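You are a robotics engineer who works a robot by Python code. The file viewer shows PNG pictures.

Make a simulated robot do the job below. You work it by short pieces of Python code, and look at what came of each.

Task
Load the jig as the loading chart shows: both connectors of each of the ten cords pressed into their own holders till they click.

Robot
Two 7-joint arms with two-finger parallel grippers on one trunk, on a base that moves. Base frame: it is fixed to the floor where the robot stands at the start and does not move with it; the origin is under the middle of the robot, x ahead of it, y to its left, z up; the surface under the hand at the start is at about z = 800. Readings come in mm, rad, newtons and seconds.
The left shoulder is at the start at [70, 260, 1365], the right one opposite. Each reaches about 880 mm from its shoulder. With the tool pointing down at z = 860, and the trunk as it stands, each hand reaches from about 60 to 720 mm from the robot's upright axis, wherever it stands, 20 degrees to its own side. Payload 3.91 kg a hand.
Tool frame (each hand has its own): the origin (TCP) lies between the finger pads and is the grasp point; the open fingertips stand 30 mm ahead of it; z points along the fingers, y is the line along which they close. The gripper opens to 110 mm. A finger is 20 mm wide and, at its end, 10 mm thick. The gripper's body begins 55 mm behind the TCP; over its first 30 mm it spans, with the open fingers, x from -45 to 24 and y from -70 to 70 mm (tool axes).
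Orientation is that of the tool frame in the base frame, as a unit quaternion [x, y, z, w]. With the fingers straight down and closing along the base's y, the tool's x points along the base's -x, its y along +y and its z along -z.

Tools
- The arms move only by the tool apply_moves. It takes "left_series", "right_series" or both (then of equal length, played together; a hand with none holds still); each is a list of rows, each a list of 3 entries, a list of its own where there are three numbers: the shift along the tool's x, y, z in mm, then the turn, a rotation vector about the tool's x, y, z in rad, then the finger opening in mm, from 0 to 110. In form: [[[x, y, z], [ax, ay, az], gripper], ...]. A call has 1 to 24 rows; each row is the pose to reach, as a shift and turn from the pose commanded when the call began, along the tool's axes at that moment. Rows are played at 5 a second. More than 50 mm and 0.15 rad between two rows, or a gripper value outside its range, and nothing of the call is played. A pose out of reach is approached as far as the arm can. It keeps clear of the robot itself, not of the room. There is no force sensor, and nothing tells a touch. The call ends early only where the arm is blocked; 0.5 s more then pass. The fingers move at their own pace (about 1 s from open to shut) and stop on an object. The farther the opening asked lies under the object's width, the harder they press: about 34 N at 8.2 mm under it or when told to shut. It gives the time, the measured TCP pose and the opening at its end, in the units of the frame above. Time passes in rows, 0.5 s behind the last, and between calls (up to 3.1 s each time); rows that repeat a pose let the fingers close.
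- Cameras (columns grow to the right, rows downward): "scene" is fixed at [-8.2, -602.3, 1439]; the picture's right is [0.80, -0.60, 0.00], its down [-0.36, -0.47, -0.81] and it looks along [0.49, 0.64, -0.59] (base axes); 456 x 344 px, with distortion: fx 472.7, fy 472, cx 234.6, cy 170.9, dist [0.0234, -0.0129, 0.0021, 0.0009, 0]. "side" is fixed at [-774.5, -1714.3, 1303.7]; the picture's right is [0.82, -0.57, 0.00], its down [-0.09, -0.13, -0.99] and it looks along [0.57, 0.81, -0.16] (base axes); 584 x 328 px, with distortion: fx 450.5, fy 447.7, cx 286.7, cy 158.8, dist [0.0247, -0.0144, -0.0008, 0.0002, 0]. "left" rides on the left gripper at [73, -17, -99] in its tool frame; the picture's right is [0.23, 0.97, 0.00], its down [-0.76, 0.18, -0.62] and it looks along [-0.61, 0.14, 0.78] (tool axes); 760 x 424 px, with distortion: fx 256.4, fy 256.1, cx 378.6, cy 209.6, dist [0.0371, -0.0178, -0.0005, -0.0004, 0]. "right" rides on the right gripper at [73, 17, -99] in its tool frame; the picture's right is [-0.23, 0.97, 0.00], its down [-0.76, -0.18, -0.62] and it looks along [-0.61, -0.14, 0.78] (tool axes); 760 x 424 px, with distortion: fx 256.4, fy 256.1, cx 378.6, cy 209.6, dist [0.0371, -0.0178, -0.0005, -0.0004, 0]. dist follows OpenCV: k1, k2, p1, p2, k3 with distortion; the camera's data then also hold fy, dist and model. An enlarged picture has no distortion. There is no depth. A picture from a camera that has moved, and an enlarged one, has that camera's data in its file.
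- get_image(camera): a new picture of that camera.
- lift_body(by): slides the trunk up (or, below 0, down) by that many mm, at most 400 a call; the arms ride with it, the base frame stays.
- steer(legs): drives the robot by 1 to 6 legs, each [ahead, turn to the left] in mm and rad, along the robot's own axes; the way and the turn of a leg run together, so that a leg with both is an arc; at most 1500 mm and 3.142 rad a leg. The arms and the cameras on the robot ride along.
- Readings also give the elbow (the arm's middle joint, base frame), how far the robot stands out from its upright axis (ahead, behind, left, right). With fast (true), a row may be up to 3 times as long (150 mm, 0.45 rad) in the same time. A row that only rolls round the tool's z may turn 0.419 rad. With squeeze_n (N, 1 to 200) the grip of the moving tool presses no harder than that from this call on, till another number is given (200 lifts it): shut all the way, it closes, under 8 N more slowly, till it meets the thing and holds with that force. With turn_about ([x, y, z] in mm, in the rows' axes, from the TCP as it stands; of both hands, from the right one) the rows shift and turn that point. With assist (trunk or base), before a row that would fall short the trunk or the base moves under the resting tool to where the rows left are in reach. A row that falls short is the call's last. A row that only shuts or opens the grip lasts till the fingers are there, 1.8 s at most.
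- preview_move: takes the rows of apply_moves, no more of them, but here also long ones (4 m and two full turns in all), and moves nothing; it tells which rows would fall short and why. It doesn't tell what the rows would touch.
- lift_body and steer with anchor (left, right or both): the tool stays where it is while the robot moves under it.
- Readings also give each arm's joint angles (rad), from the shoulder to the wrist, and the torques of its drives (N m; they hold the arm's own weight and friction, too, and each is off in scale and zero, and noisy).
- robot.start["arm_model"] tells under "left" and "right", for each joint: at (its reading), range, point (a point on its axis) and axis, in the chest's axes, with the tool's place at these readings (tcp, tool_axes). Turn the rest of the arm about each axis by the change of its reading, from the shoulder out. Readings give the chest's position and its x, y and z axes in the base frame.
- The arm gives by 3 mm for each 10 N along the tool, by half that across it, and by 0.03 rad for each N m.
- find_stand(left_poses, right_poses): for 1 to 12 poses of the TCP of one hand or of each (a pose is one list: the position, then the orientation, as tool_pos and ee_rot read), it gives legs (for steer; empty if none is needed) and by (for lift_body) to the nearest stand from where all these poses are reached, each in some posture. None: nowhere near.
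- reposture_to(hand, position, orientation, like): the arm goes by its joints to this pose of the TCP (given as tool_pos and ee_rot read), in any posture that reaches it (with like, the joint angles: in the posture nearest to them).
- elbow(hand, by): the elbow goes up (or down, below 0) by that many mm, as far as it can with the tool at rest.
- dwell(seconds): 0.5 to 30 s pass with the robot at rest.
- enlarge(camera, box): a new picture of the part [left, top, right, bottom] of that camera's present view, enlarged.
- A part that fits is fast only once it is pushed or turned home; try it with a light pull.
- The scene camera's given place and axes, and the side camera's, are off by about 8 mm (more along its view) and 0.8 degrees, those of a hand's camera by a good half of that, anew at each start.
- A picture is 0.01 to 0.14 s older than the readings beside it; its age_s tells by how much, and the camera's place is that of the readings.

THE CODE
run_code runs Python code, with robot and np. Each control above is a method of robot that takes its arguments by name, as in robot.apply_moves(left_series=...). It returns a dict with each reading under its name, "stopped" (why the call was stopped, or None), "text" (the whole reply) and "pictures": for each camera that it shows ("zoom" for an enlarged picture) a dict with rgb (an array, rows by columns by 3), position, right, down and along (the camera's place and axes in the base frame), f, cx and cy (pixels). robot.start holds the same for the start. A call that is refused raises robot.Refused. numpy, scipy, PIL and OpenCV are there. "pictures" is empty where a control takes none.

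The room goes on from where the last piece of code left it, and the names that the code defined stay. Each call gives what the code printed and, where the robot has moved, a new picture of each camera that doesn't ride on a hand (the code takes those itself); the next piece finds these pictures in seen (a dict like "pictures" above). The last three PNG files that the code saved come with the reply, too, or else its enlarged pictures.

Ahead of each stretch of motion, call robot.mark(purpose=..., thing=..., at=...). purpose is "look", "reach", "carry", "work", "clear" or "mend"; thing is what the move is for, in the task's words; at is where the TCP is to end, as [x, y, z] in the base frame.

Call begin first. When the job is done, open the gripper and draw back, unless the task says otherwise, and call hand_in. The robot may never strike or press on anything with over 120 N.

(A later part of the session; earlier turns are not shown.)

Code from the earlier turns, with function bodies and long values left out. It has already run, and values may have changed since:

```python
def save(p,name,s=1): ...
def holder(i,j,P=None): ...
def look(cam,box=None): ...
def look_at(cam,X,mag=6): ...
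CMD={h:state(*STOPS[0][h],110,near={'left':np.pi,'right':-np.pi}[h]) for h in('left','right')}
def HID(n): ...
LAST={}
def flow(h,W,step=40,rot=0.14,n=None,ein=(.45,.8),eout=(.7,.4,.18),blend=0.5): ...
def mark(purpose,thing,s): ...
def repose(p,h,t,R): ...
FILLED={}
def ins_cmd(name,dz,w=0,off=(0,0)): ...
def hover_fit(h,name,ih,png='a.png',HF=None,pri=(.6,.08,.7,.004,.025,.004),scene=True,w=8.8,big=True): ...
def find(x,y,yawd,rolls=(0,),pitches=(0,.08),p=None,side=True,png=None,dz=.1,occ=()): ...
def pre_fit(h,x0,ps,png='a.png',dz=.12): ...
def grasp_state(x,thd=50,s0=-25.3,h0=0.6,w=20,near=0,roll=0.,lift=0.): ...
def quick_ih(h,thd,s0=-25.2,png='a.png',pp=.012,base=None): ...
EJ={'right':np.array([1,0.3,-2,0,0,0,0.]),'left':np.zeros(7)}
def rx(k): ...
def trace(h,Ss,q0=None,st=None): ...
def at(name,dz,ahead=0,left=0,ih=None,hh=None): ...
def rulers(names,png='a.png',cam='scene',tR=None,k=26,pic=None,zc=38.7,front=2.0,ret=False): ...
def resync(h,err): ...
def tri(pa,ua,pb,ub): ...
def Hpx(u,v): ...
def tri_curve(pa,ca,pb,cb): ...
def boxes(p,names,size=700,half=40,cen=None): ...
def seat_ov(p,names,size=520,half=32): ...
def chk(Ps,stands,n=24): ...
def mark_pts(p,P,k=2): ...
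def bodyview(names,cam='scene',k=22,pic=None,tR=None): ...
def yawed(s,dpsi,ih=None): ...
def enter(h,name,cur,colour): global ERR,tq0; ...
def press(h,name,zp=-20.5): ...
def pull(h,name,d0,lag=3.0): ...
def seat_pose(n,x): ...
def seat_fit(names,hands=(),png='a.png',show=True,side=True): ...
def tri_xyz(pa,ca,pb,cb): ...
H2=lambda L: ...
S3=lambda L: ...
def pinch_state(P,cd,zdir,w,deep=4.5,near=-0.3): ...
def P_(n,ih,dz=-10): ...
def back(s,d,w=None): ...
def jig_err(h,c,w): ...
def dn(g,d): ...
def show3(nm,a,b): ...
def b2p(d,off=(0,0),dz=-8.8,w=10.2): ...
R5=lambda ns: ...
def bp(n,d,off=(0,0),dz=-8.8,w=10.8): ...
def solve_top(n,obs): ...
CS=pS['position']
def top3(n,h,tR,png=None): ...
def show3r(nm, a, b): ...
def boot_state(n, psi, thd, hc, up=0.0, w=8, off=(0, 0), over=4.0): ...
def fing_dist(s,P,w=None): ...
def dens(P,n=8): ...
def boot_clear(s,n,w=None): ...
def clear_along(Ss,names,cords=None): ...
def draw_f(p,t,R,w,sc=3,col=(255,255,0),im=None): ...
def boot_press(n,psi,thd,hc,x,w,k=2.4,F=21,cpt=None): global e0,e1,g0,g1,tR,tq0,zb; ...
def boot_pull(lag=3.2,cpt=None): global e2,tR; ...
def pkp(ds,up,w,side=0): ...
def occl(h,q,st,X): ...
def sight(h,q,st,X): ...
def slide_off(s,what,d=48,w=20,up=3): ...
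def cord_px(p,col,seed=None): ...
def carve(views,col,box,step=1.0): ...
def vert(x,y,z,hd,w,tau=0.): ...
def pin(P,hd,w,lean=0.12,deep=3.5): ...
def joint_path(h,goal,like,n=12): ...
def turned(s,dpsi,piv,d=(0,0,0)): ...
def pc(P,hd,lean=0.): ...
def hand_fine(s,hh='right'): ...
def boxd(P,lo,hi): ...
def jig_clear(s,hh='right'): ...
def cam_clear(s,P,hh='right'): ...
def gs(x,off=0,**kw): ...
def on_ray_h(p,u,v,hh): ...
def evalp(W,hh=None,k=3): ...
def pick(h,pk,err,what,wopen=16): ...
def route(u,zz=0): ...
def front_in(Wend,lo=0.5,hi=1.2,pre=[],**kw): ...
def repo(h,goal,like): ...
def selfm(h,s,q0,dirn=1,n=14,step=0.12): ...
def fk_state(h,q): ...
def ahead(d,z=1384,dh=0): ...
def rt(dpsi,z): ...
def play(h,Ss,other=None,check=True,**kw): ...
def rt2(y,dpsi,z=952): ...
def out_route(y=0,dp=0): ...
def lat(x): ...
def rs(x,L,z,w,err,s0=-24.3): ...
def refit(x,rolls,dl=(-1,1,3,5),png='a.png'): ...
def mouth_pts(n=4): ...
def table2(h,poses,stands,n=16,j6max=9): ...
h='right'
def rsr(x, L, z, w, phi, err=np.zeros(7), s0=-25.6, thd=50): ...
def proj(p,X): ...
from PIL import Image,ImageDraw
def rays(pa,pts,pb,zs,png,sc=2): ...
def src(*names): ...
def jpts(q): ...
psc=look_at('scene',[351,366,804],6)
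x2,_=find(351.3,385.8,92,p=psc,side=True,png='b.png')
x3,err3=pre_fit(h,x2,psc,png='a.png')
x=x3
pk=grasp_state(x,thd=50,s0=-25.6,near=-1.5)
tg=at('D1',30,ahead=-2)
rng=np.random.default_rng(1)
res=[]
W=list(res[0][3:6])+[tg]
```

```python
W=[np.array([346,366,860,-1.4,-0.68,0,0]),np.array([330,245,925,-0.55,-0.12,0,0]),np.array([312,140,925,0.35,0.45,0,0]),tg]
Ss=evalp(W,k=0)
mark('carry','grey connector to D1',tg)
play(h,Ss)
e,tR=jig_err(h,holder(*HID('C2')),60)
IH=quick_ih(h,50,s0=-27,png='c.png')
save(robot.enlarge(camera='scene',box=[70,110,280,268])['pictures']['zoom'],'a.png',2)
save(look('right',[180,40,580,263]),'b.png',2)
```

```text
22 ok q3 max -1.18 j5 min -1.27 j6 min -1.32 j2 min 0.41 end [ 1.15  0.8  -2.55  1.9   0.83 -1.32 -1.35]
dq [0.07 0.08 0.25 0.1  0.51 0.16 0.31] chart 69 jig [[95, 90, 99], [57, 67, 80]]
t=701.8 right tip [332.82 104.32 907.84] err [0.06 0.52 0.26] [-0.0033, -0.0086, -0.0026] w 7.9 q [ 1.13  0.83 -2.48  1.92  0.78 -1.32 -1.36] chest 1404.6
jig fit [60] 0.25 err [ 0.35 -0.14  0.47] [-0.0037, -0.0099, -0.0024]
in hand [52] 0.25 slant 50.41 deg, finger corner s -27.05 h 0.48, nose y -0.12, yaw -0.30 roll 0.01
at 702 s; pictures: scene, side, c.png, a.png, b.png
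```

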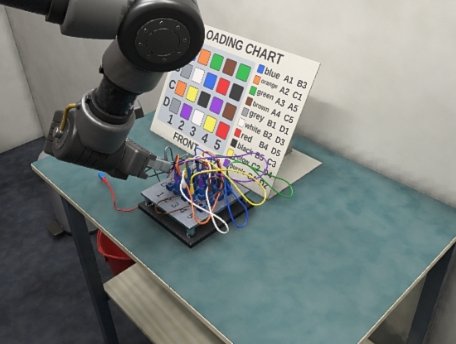

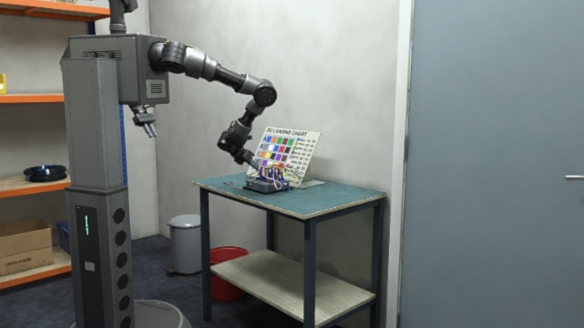

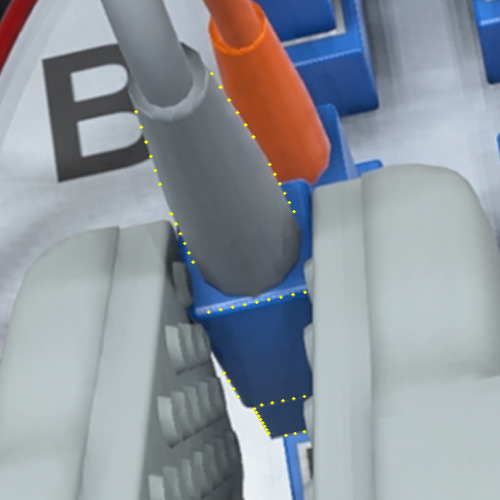

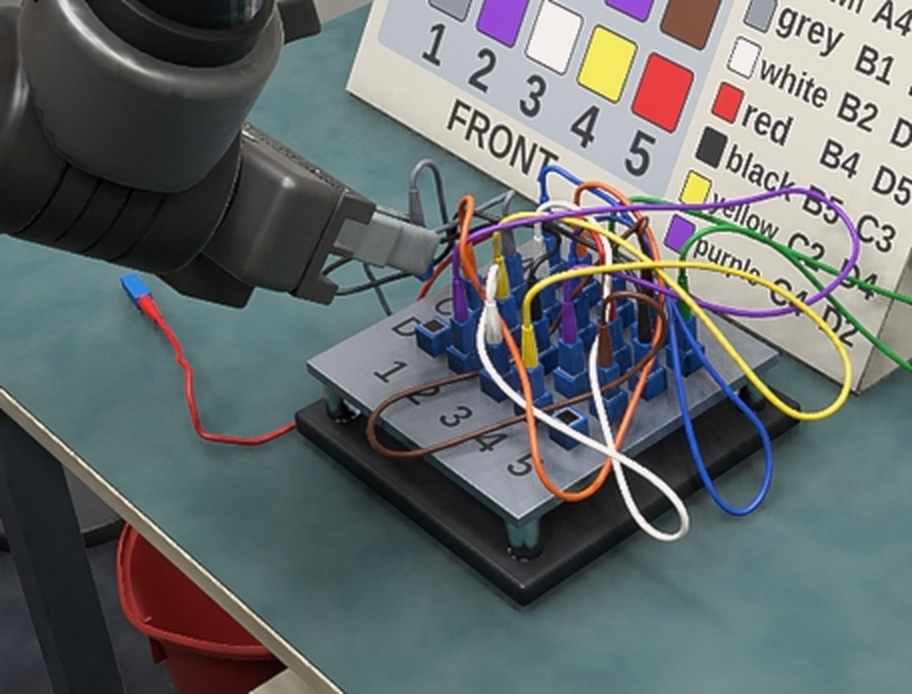

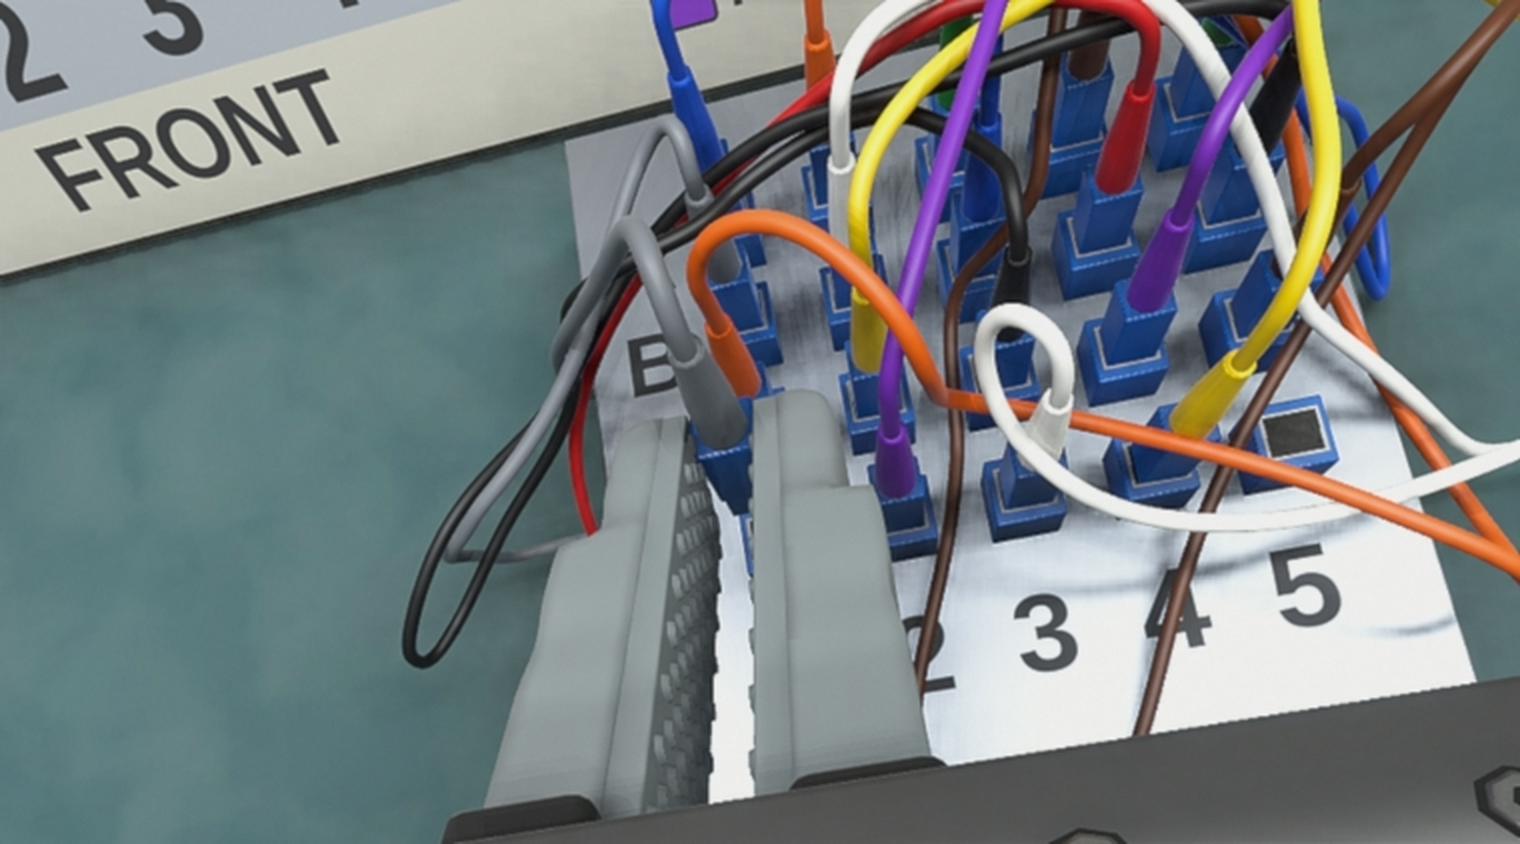

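```python
EJ[h]=e
tg=at('D1',6,left=0.3)
mark('carry','grey connector to D1',tg)
play(h,flow(h,[tg],step=20),check=False)
IH,cur=hover_fit(h,'D1',IH)
```

```text
t=703.1 right tip [335.02 105.95 882.85] err [ 0.18  0.85 -0.62] [-0.0008, -0.0037, 0.0063] w 7.9 q [ 0.96  0.85 -2.27  1.83  0.78 -1.25 -1.47] chest 1404.1
tool corr [-0.44 -0.78  0.51] [-0.0012, 0.0012, -0.0016] [71, 14] 0.28
in hand d [-0.03 -0.01  0.07] [-0.002, -0.004, -0.001] depth -0.18 [53, 79, 61] 0.36 slant 50.66 deg, finger corner s -27.03 h 0.44, nose y -0.14, yaw -0.34 roll 0.14
NOSE from D1 ahead -0.76 left 0.81 up 5.59 | tilt about ahead 0.006 left 0.009 up -0.000
at 704 s; pictures: scene, side, a.png, b.png
```

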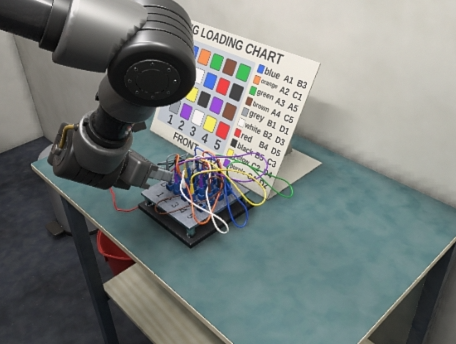

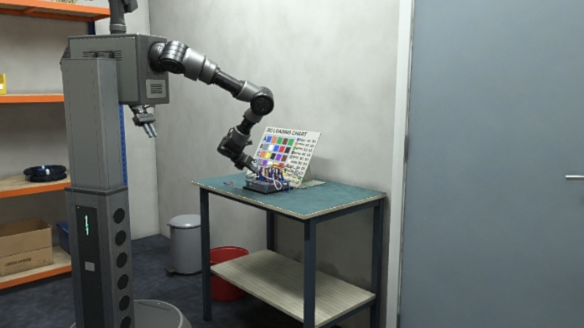

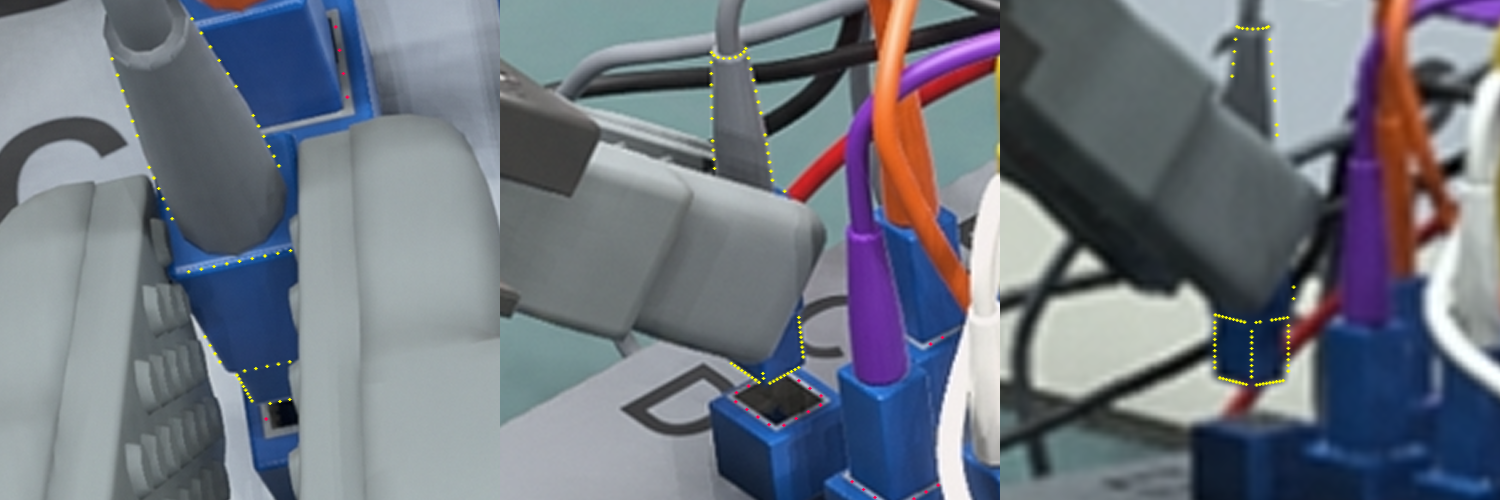

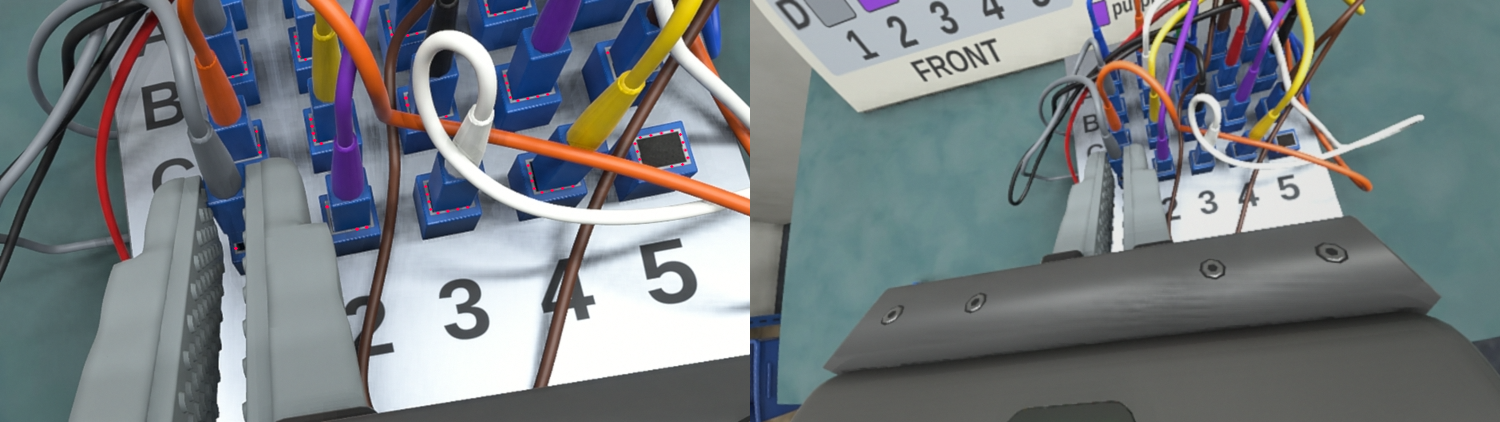

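```python
ok=enter(h,'D1',cur,'grey')
print(ok)
if ok: d0=press(h,'D1',-20.8)
```

```text
t=704.7 right tip [335.05 105.82 876.25] err [-0.45  1.34  2.89] [-0.0045, -0.0044, 0.0023] w 7.9 q [ 0.86  0.85 -2.16  1.78  0.84 -1.22 -1.58] chest 1406.0
force [-2.07 -0.4  -3.16]
nose from D1 ahead -0.24 left 0.22 up -2.75 | tilt -0.002 -0.000 -0.002 [66, 14] 0.36 lag [-0.28  0.23  1.75]
True
t=705.9 right tip [337.69 106.81 866.44] err [2.19 2.33 9.38] [-0.0089, 0.0166, 0.0042] w 7.7 q [ 0.84  0.82 -2.17  1.73  0.87 -1.21 -1.57] chest 1406.6
force [ -0.44   1.87 -22.04]
nose from D1 ahead 0.84 left 0.13 up -12.35 | tilt 0.001 -0.022 -0.007 [63, 18] 0.37 lag [0.4  0.19 8.38]
at 706 s; pictures: scene, side, b.png, c.png
```

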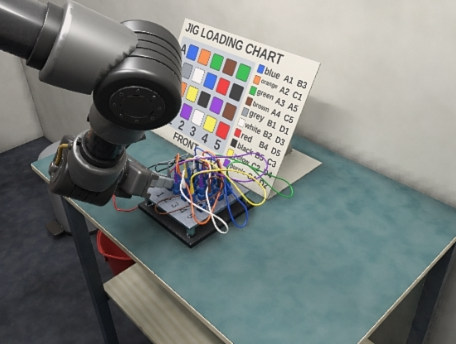

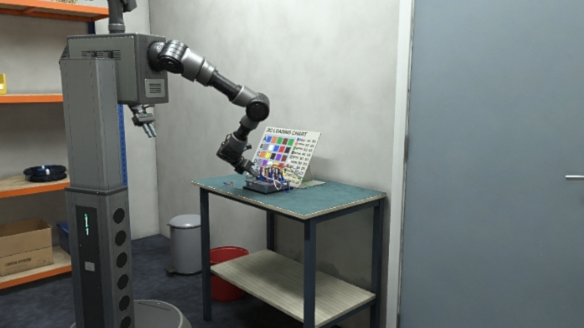

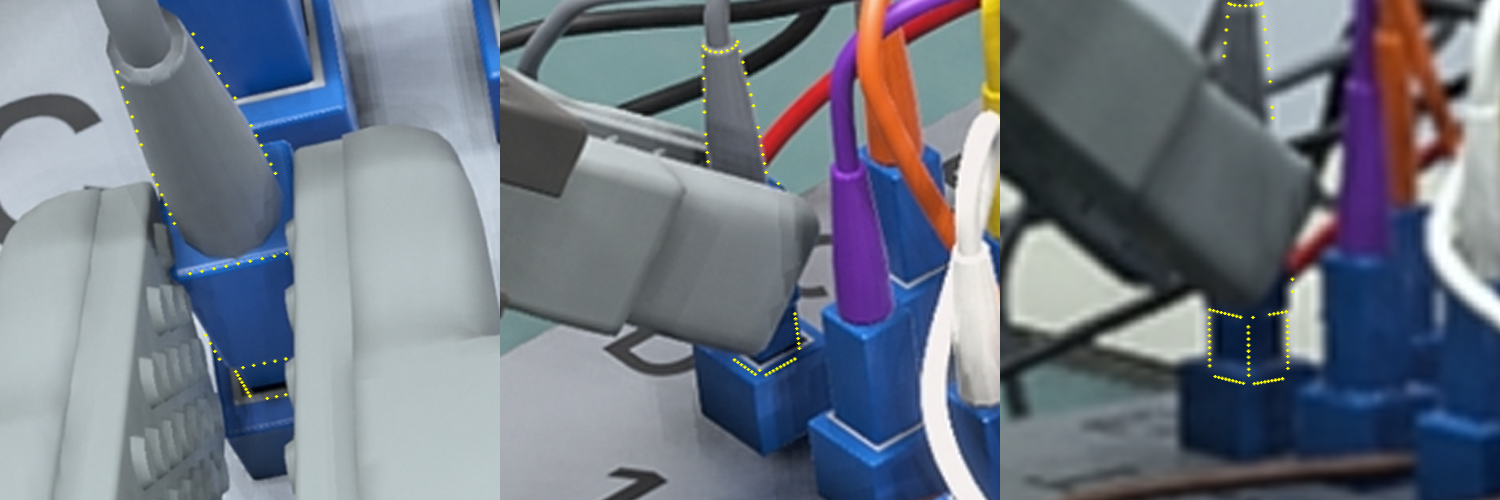

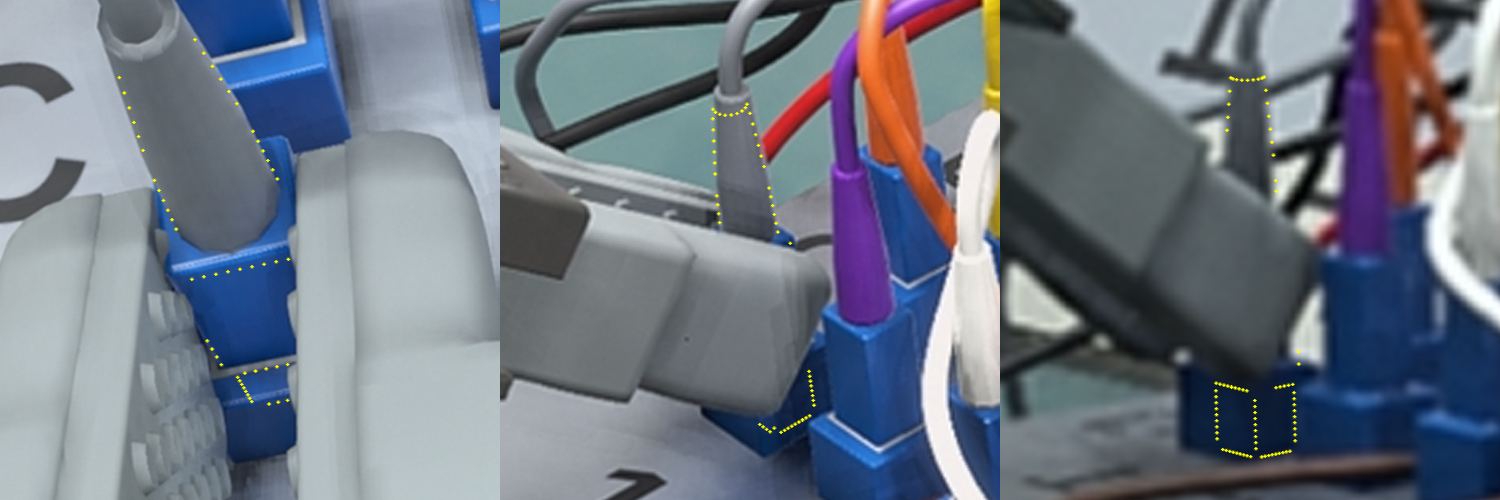

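```python
a_=rulers(['D1','D2'],ret=True)
d=pull(h,'D1',d0,2.8)
b_=rulers(['D1','D2'],ret=True)
Image.fromarray(np.hstack([a_[:,:624],b_[:,:624]])).save('b.png')
```

```text
t=707.0 right tip [336.36 105.02 865.3 ] err [ 0.85  0.54 -3.  ] [-0.0028, -0.0113, 0.0033] w 7.7 q [ 0.84  0.85 -2.14  1.76  0.8  -1.21 -1.56] chest 1406.0
force [-4.62 -0.42 10.43]
nose from D1 ahead 0.56 left 0.08 up -12.29 | tilt -0.002 0.006 0.000 [62, 18] 0.36 lag [ 0.66  0.21 -2.72]
rise 0.06
at 707 s; pictures: scene, side, a.png, b.png
```

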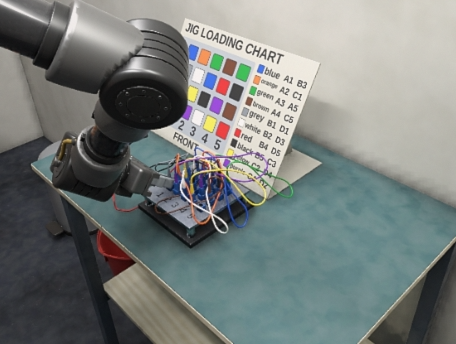

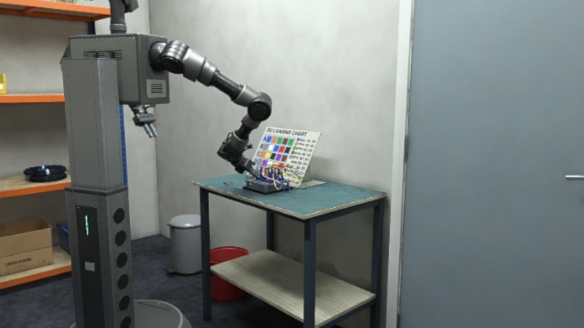

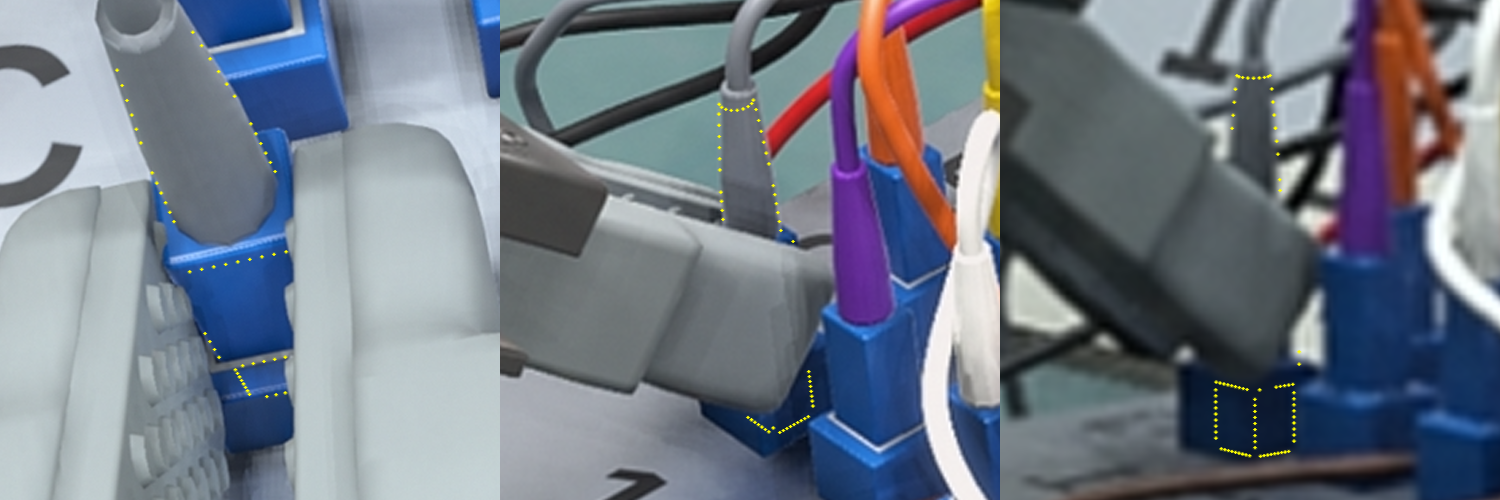

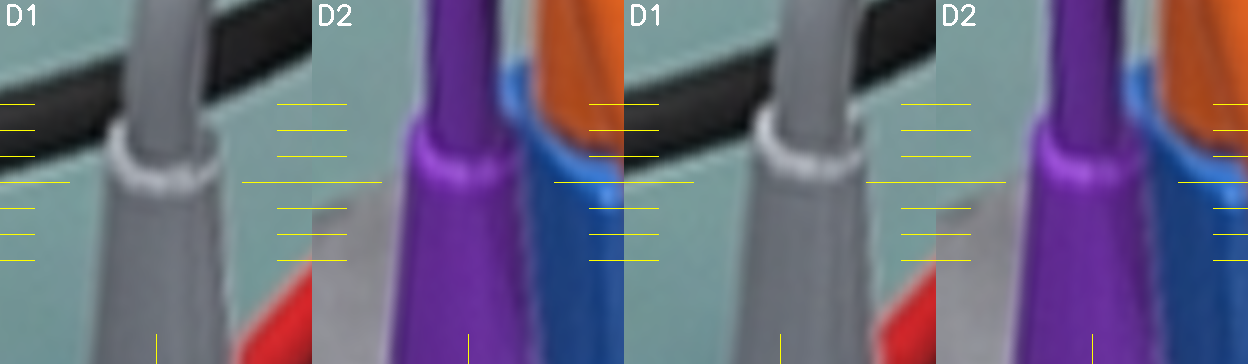

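```python
FILLED['D1']='grey'
slide_off(ins_cmd('D1',d0[2]+0.3),'grey connector in D1',d=44,w=0,up=4)
e,tR=jig_err(h,holder(*HID('C3')),70)
rulers(['D1','D2','D3','D4','C1'],'a.png')
save(look('right'),'b.png',2)
save(look_at('side',[310,200,840],5),'c.png',2)
```

```text
t=707.8 right tip [335.75 106.49 865.18] err [ 0.24  2.01 -0.63] [-0.004, -0.0032, 0.0061] w 8.5 q [ 0.84  0.84 -2.15  1.75  0.83 -1.21 -1.56] chest 1406.0
t=709.7 right tip [303.35 100.66 897.75] err [1.76 0.29 0.22] [-0.0021, -0.0084, 0.0029] w 0.0 q [ 0.78  0.8  -2.2   1.89  1.45 -1.26 -2.13] chest 1405.5
jig fit [85] 0.23 err [ 0.33  0.09 -0.51] [-0.0033, -0.0087, 0.0041]
at 710 s; pictures: scene, side, a.png, b.png, c.png
```

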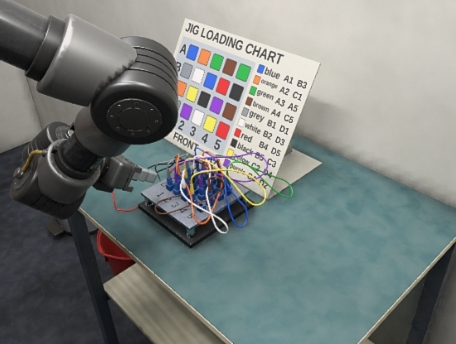

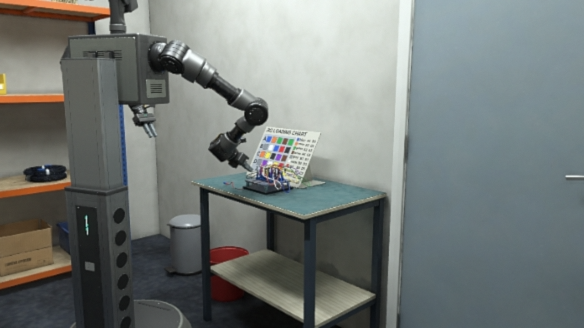

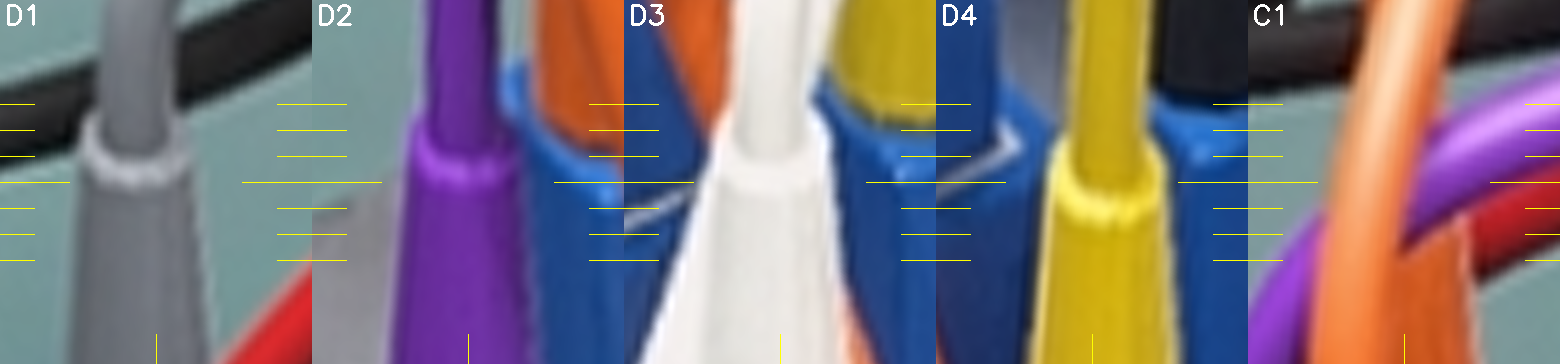

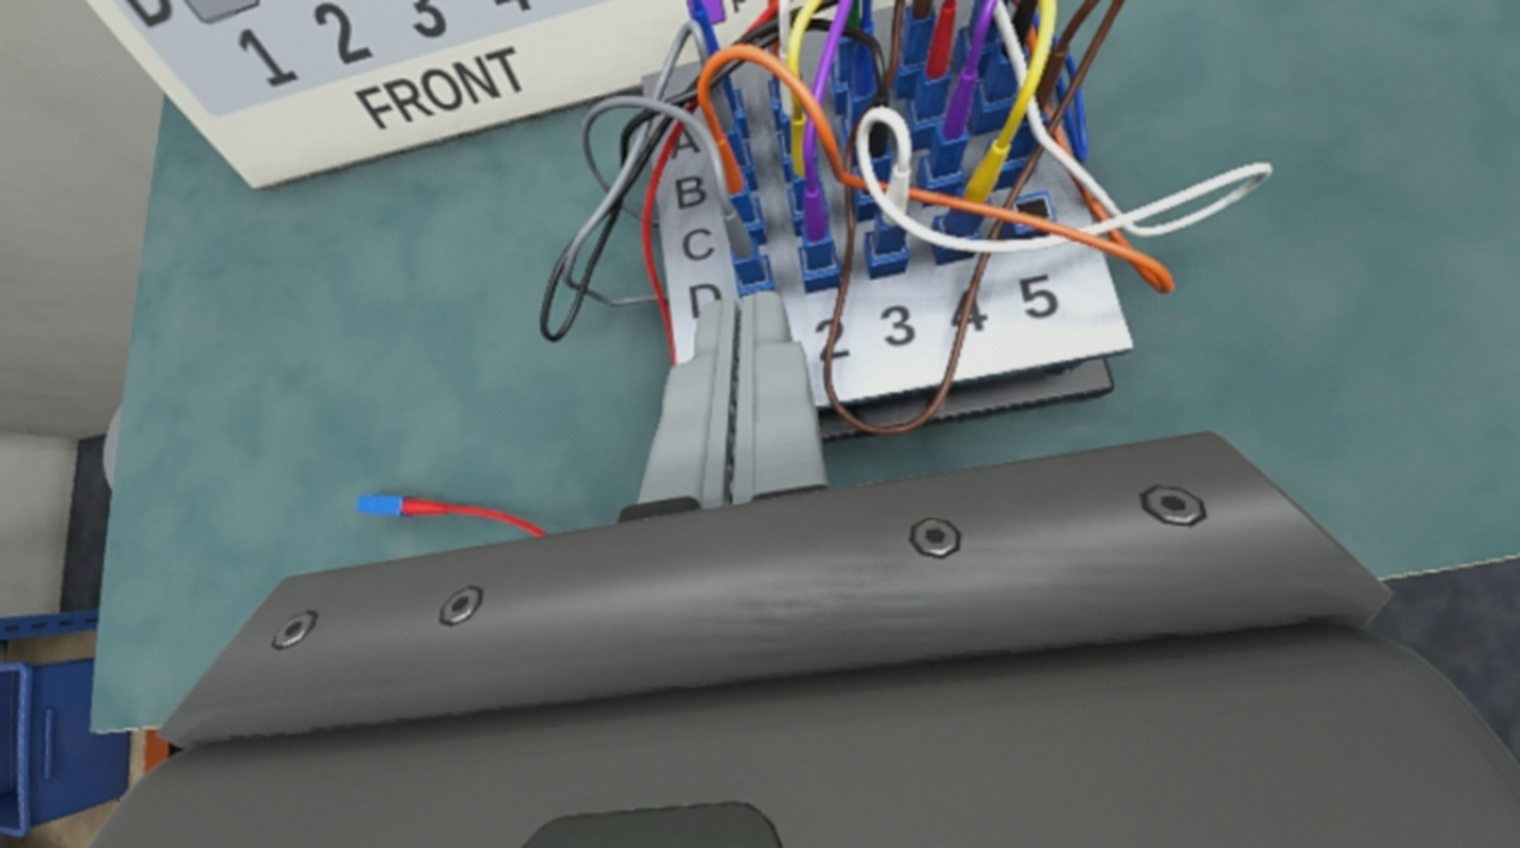

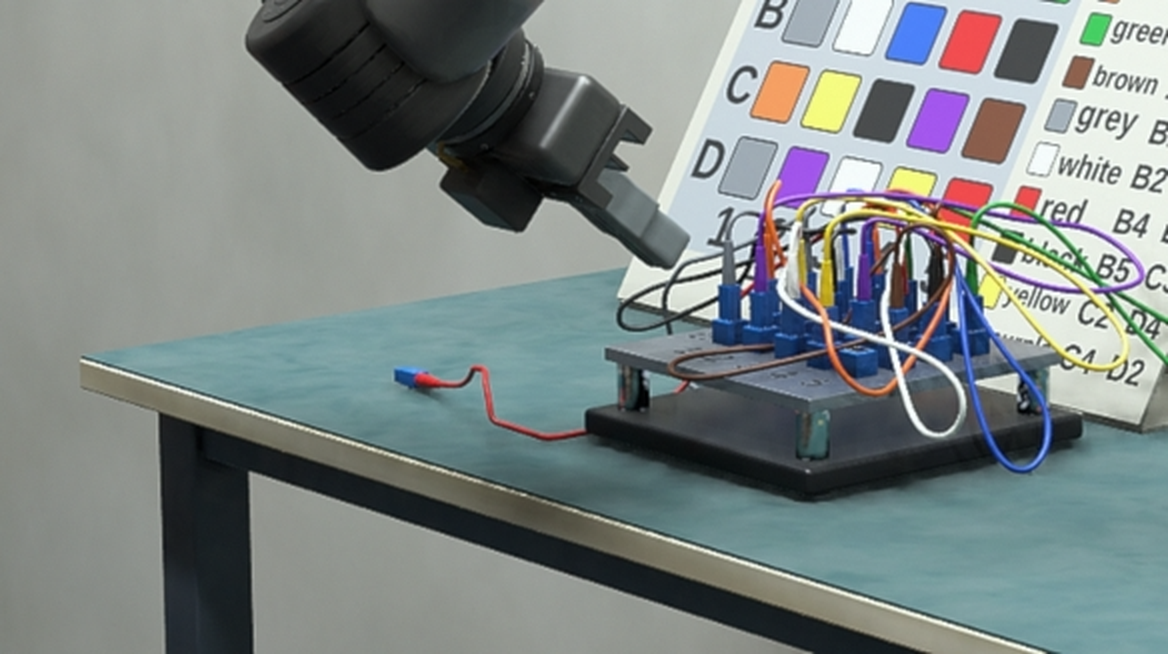

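```python
N=['D4','D3','C3','B3','C4']
a_=rulers(N,ret=True);b_=rulers(N,cam='right',tR=tR,ret=True);c_=rulers(N,cam='side',ret=True)
Image.fromarray(np.vstack([a_,b_,c_])).save('a.png')
Image.fromarray(np.vstack([bodyview(['D4','D3','C3','D2']),bodyview(['D4','D3','C3','D2'],cam='right',tR=tR)])).save('b.png')
CH=tR[0]+tR[1]@[73,17,-99];print(CH,CS)
```

```text
[ 251.38   77.85 1035.56] [  -6.57 -598.51 1441.41]
at 710 s; pictures: a.png, b.png
```

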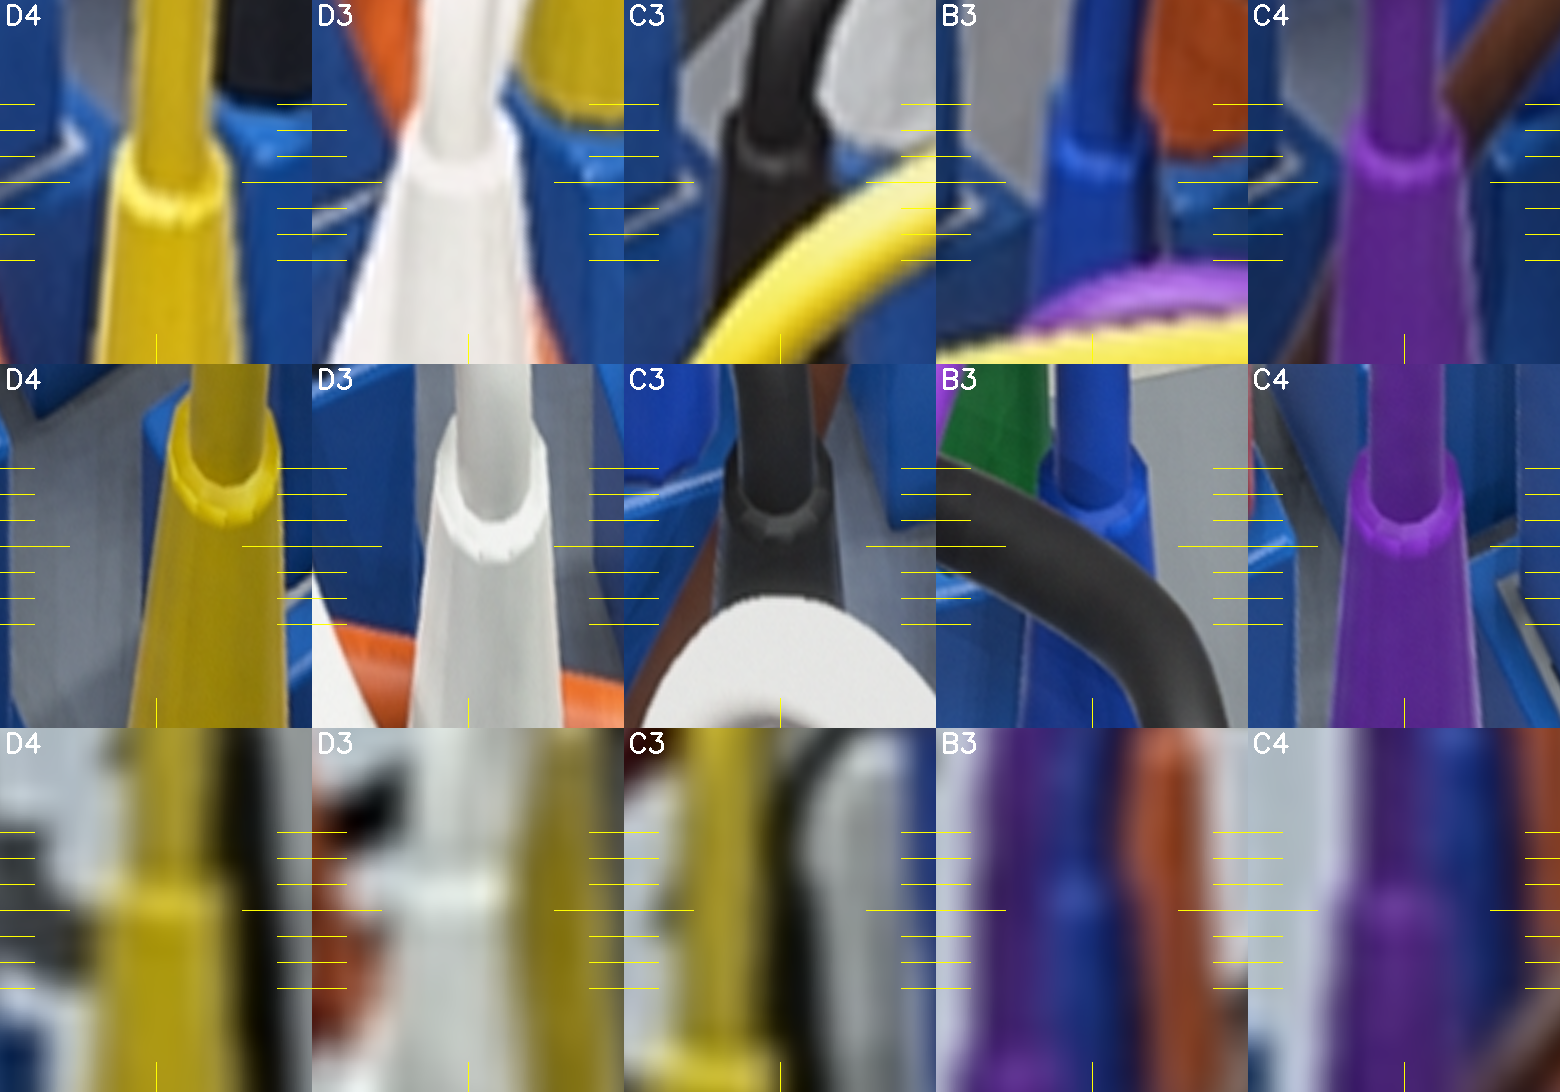

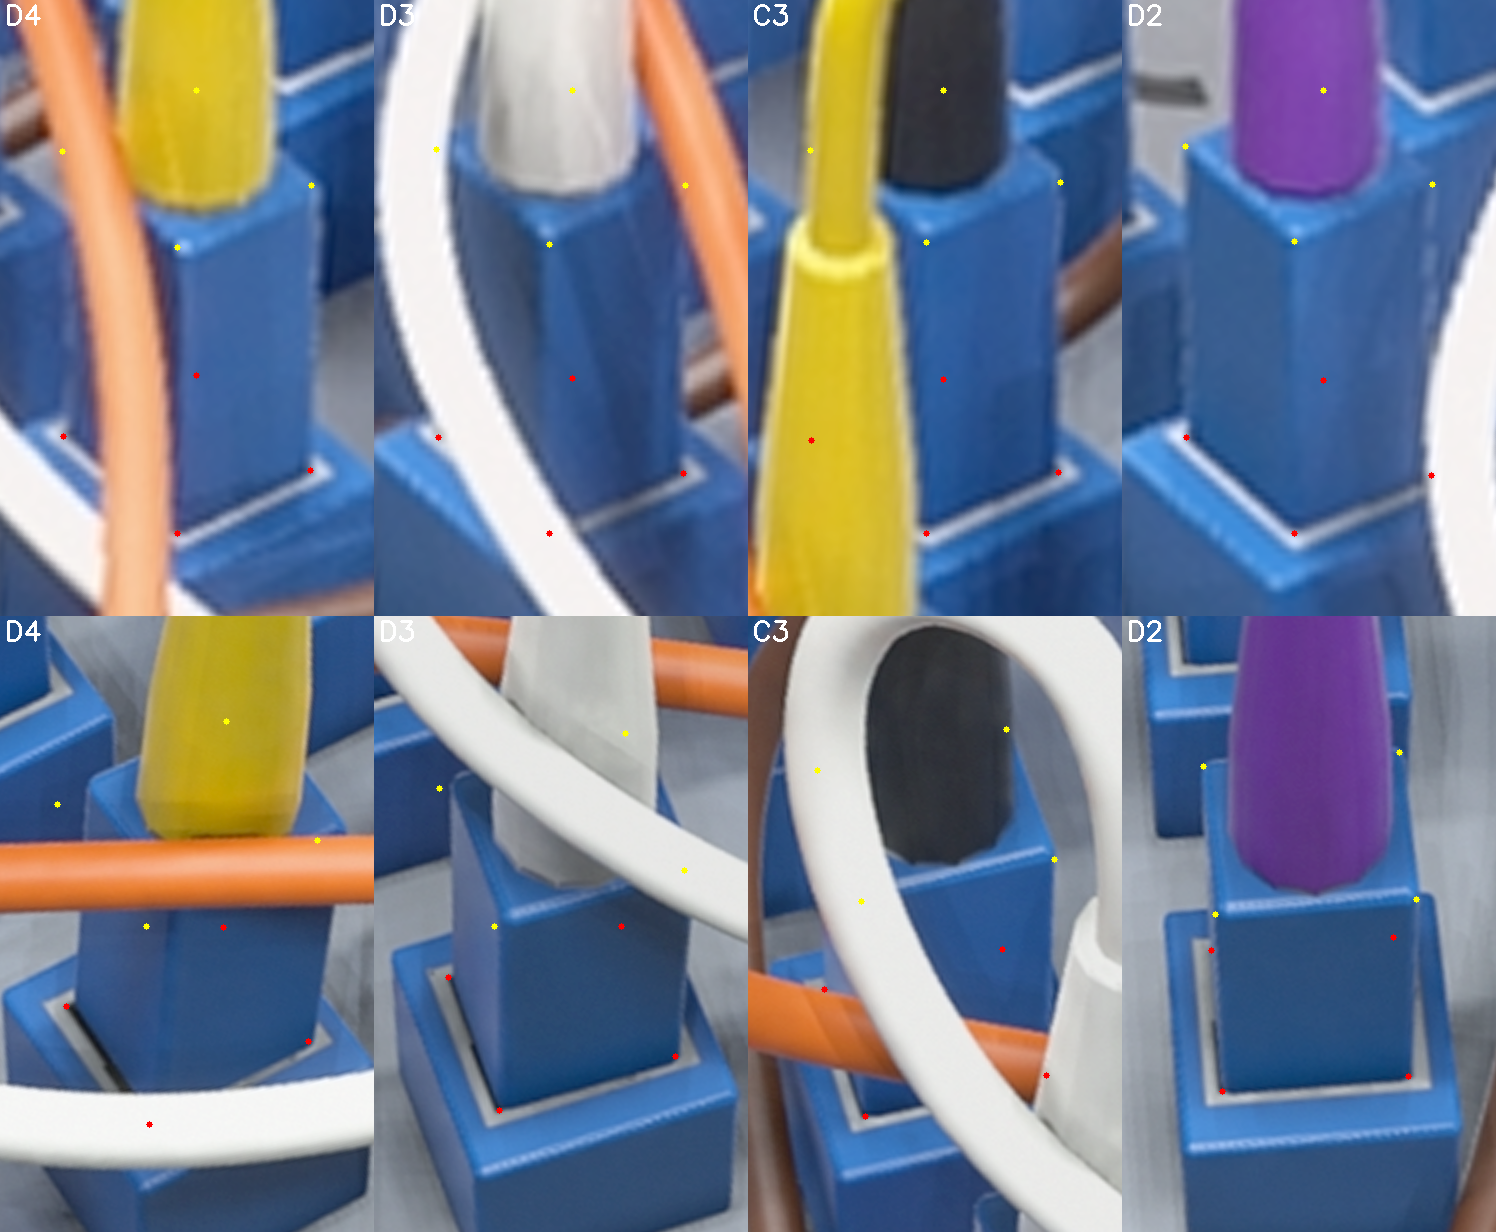

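```python
xs={}
for n,a,b in [('C4',(0,.4),(0,.3)),('D4',(.6,-1.0),(2.65,1.6)),('D3',(-.4,.15),(1.0,.2)),('C3',(-.2,.85),(-.05,.85)),('B3',(.3,.9),(.1,1.1))]:
    xs[n]=solve_top(n,[(CS,a[0],a[1]-.3),(CH,b[0],b[1]-.2)])
pH=repose(look('right',[330,0,590,145]),h,*tR);save(pH,'a.png',2)
pS=look_at('scene',holder(2.2,2.3)+[0,0,35],6);save(pS,'b.png',3)
pD=look_at('side',holder(2.2,2.3)+[0,0,35],8);save(pD,'c.png',2)
```

```text
C4 ahead 0.00 left 0.00 up 0.10 res [-0.  0. -0.  0.]
D4 ahead -1.05 left -2.50 up 0.73 res [ 0.05  0.06  0.02 -0.1 ]
D3 ahead -0.94 left -0.74 up 0.77 res [ 0.06  0.08  0.02 -0.15]
C3 ahead -0.12 left 0.07 up 0.66 res [ 0.06  0.1   0.02 -0.15]
B3 ahead 0.26 left -0.17 up 0.59 res [ 0.01  0.02  0.   -0.02]
at 710 s; pictures: a.png, b.png, c.png
```

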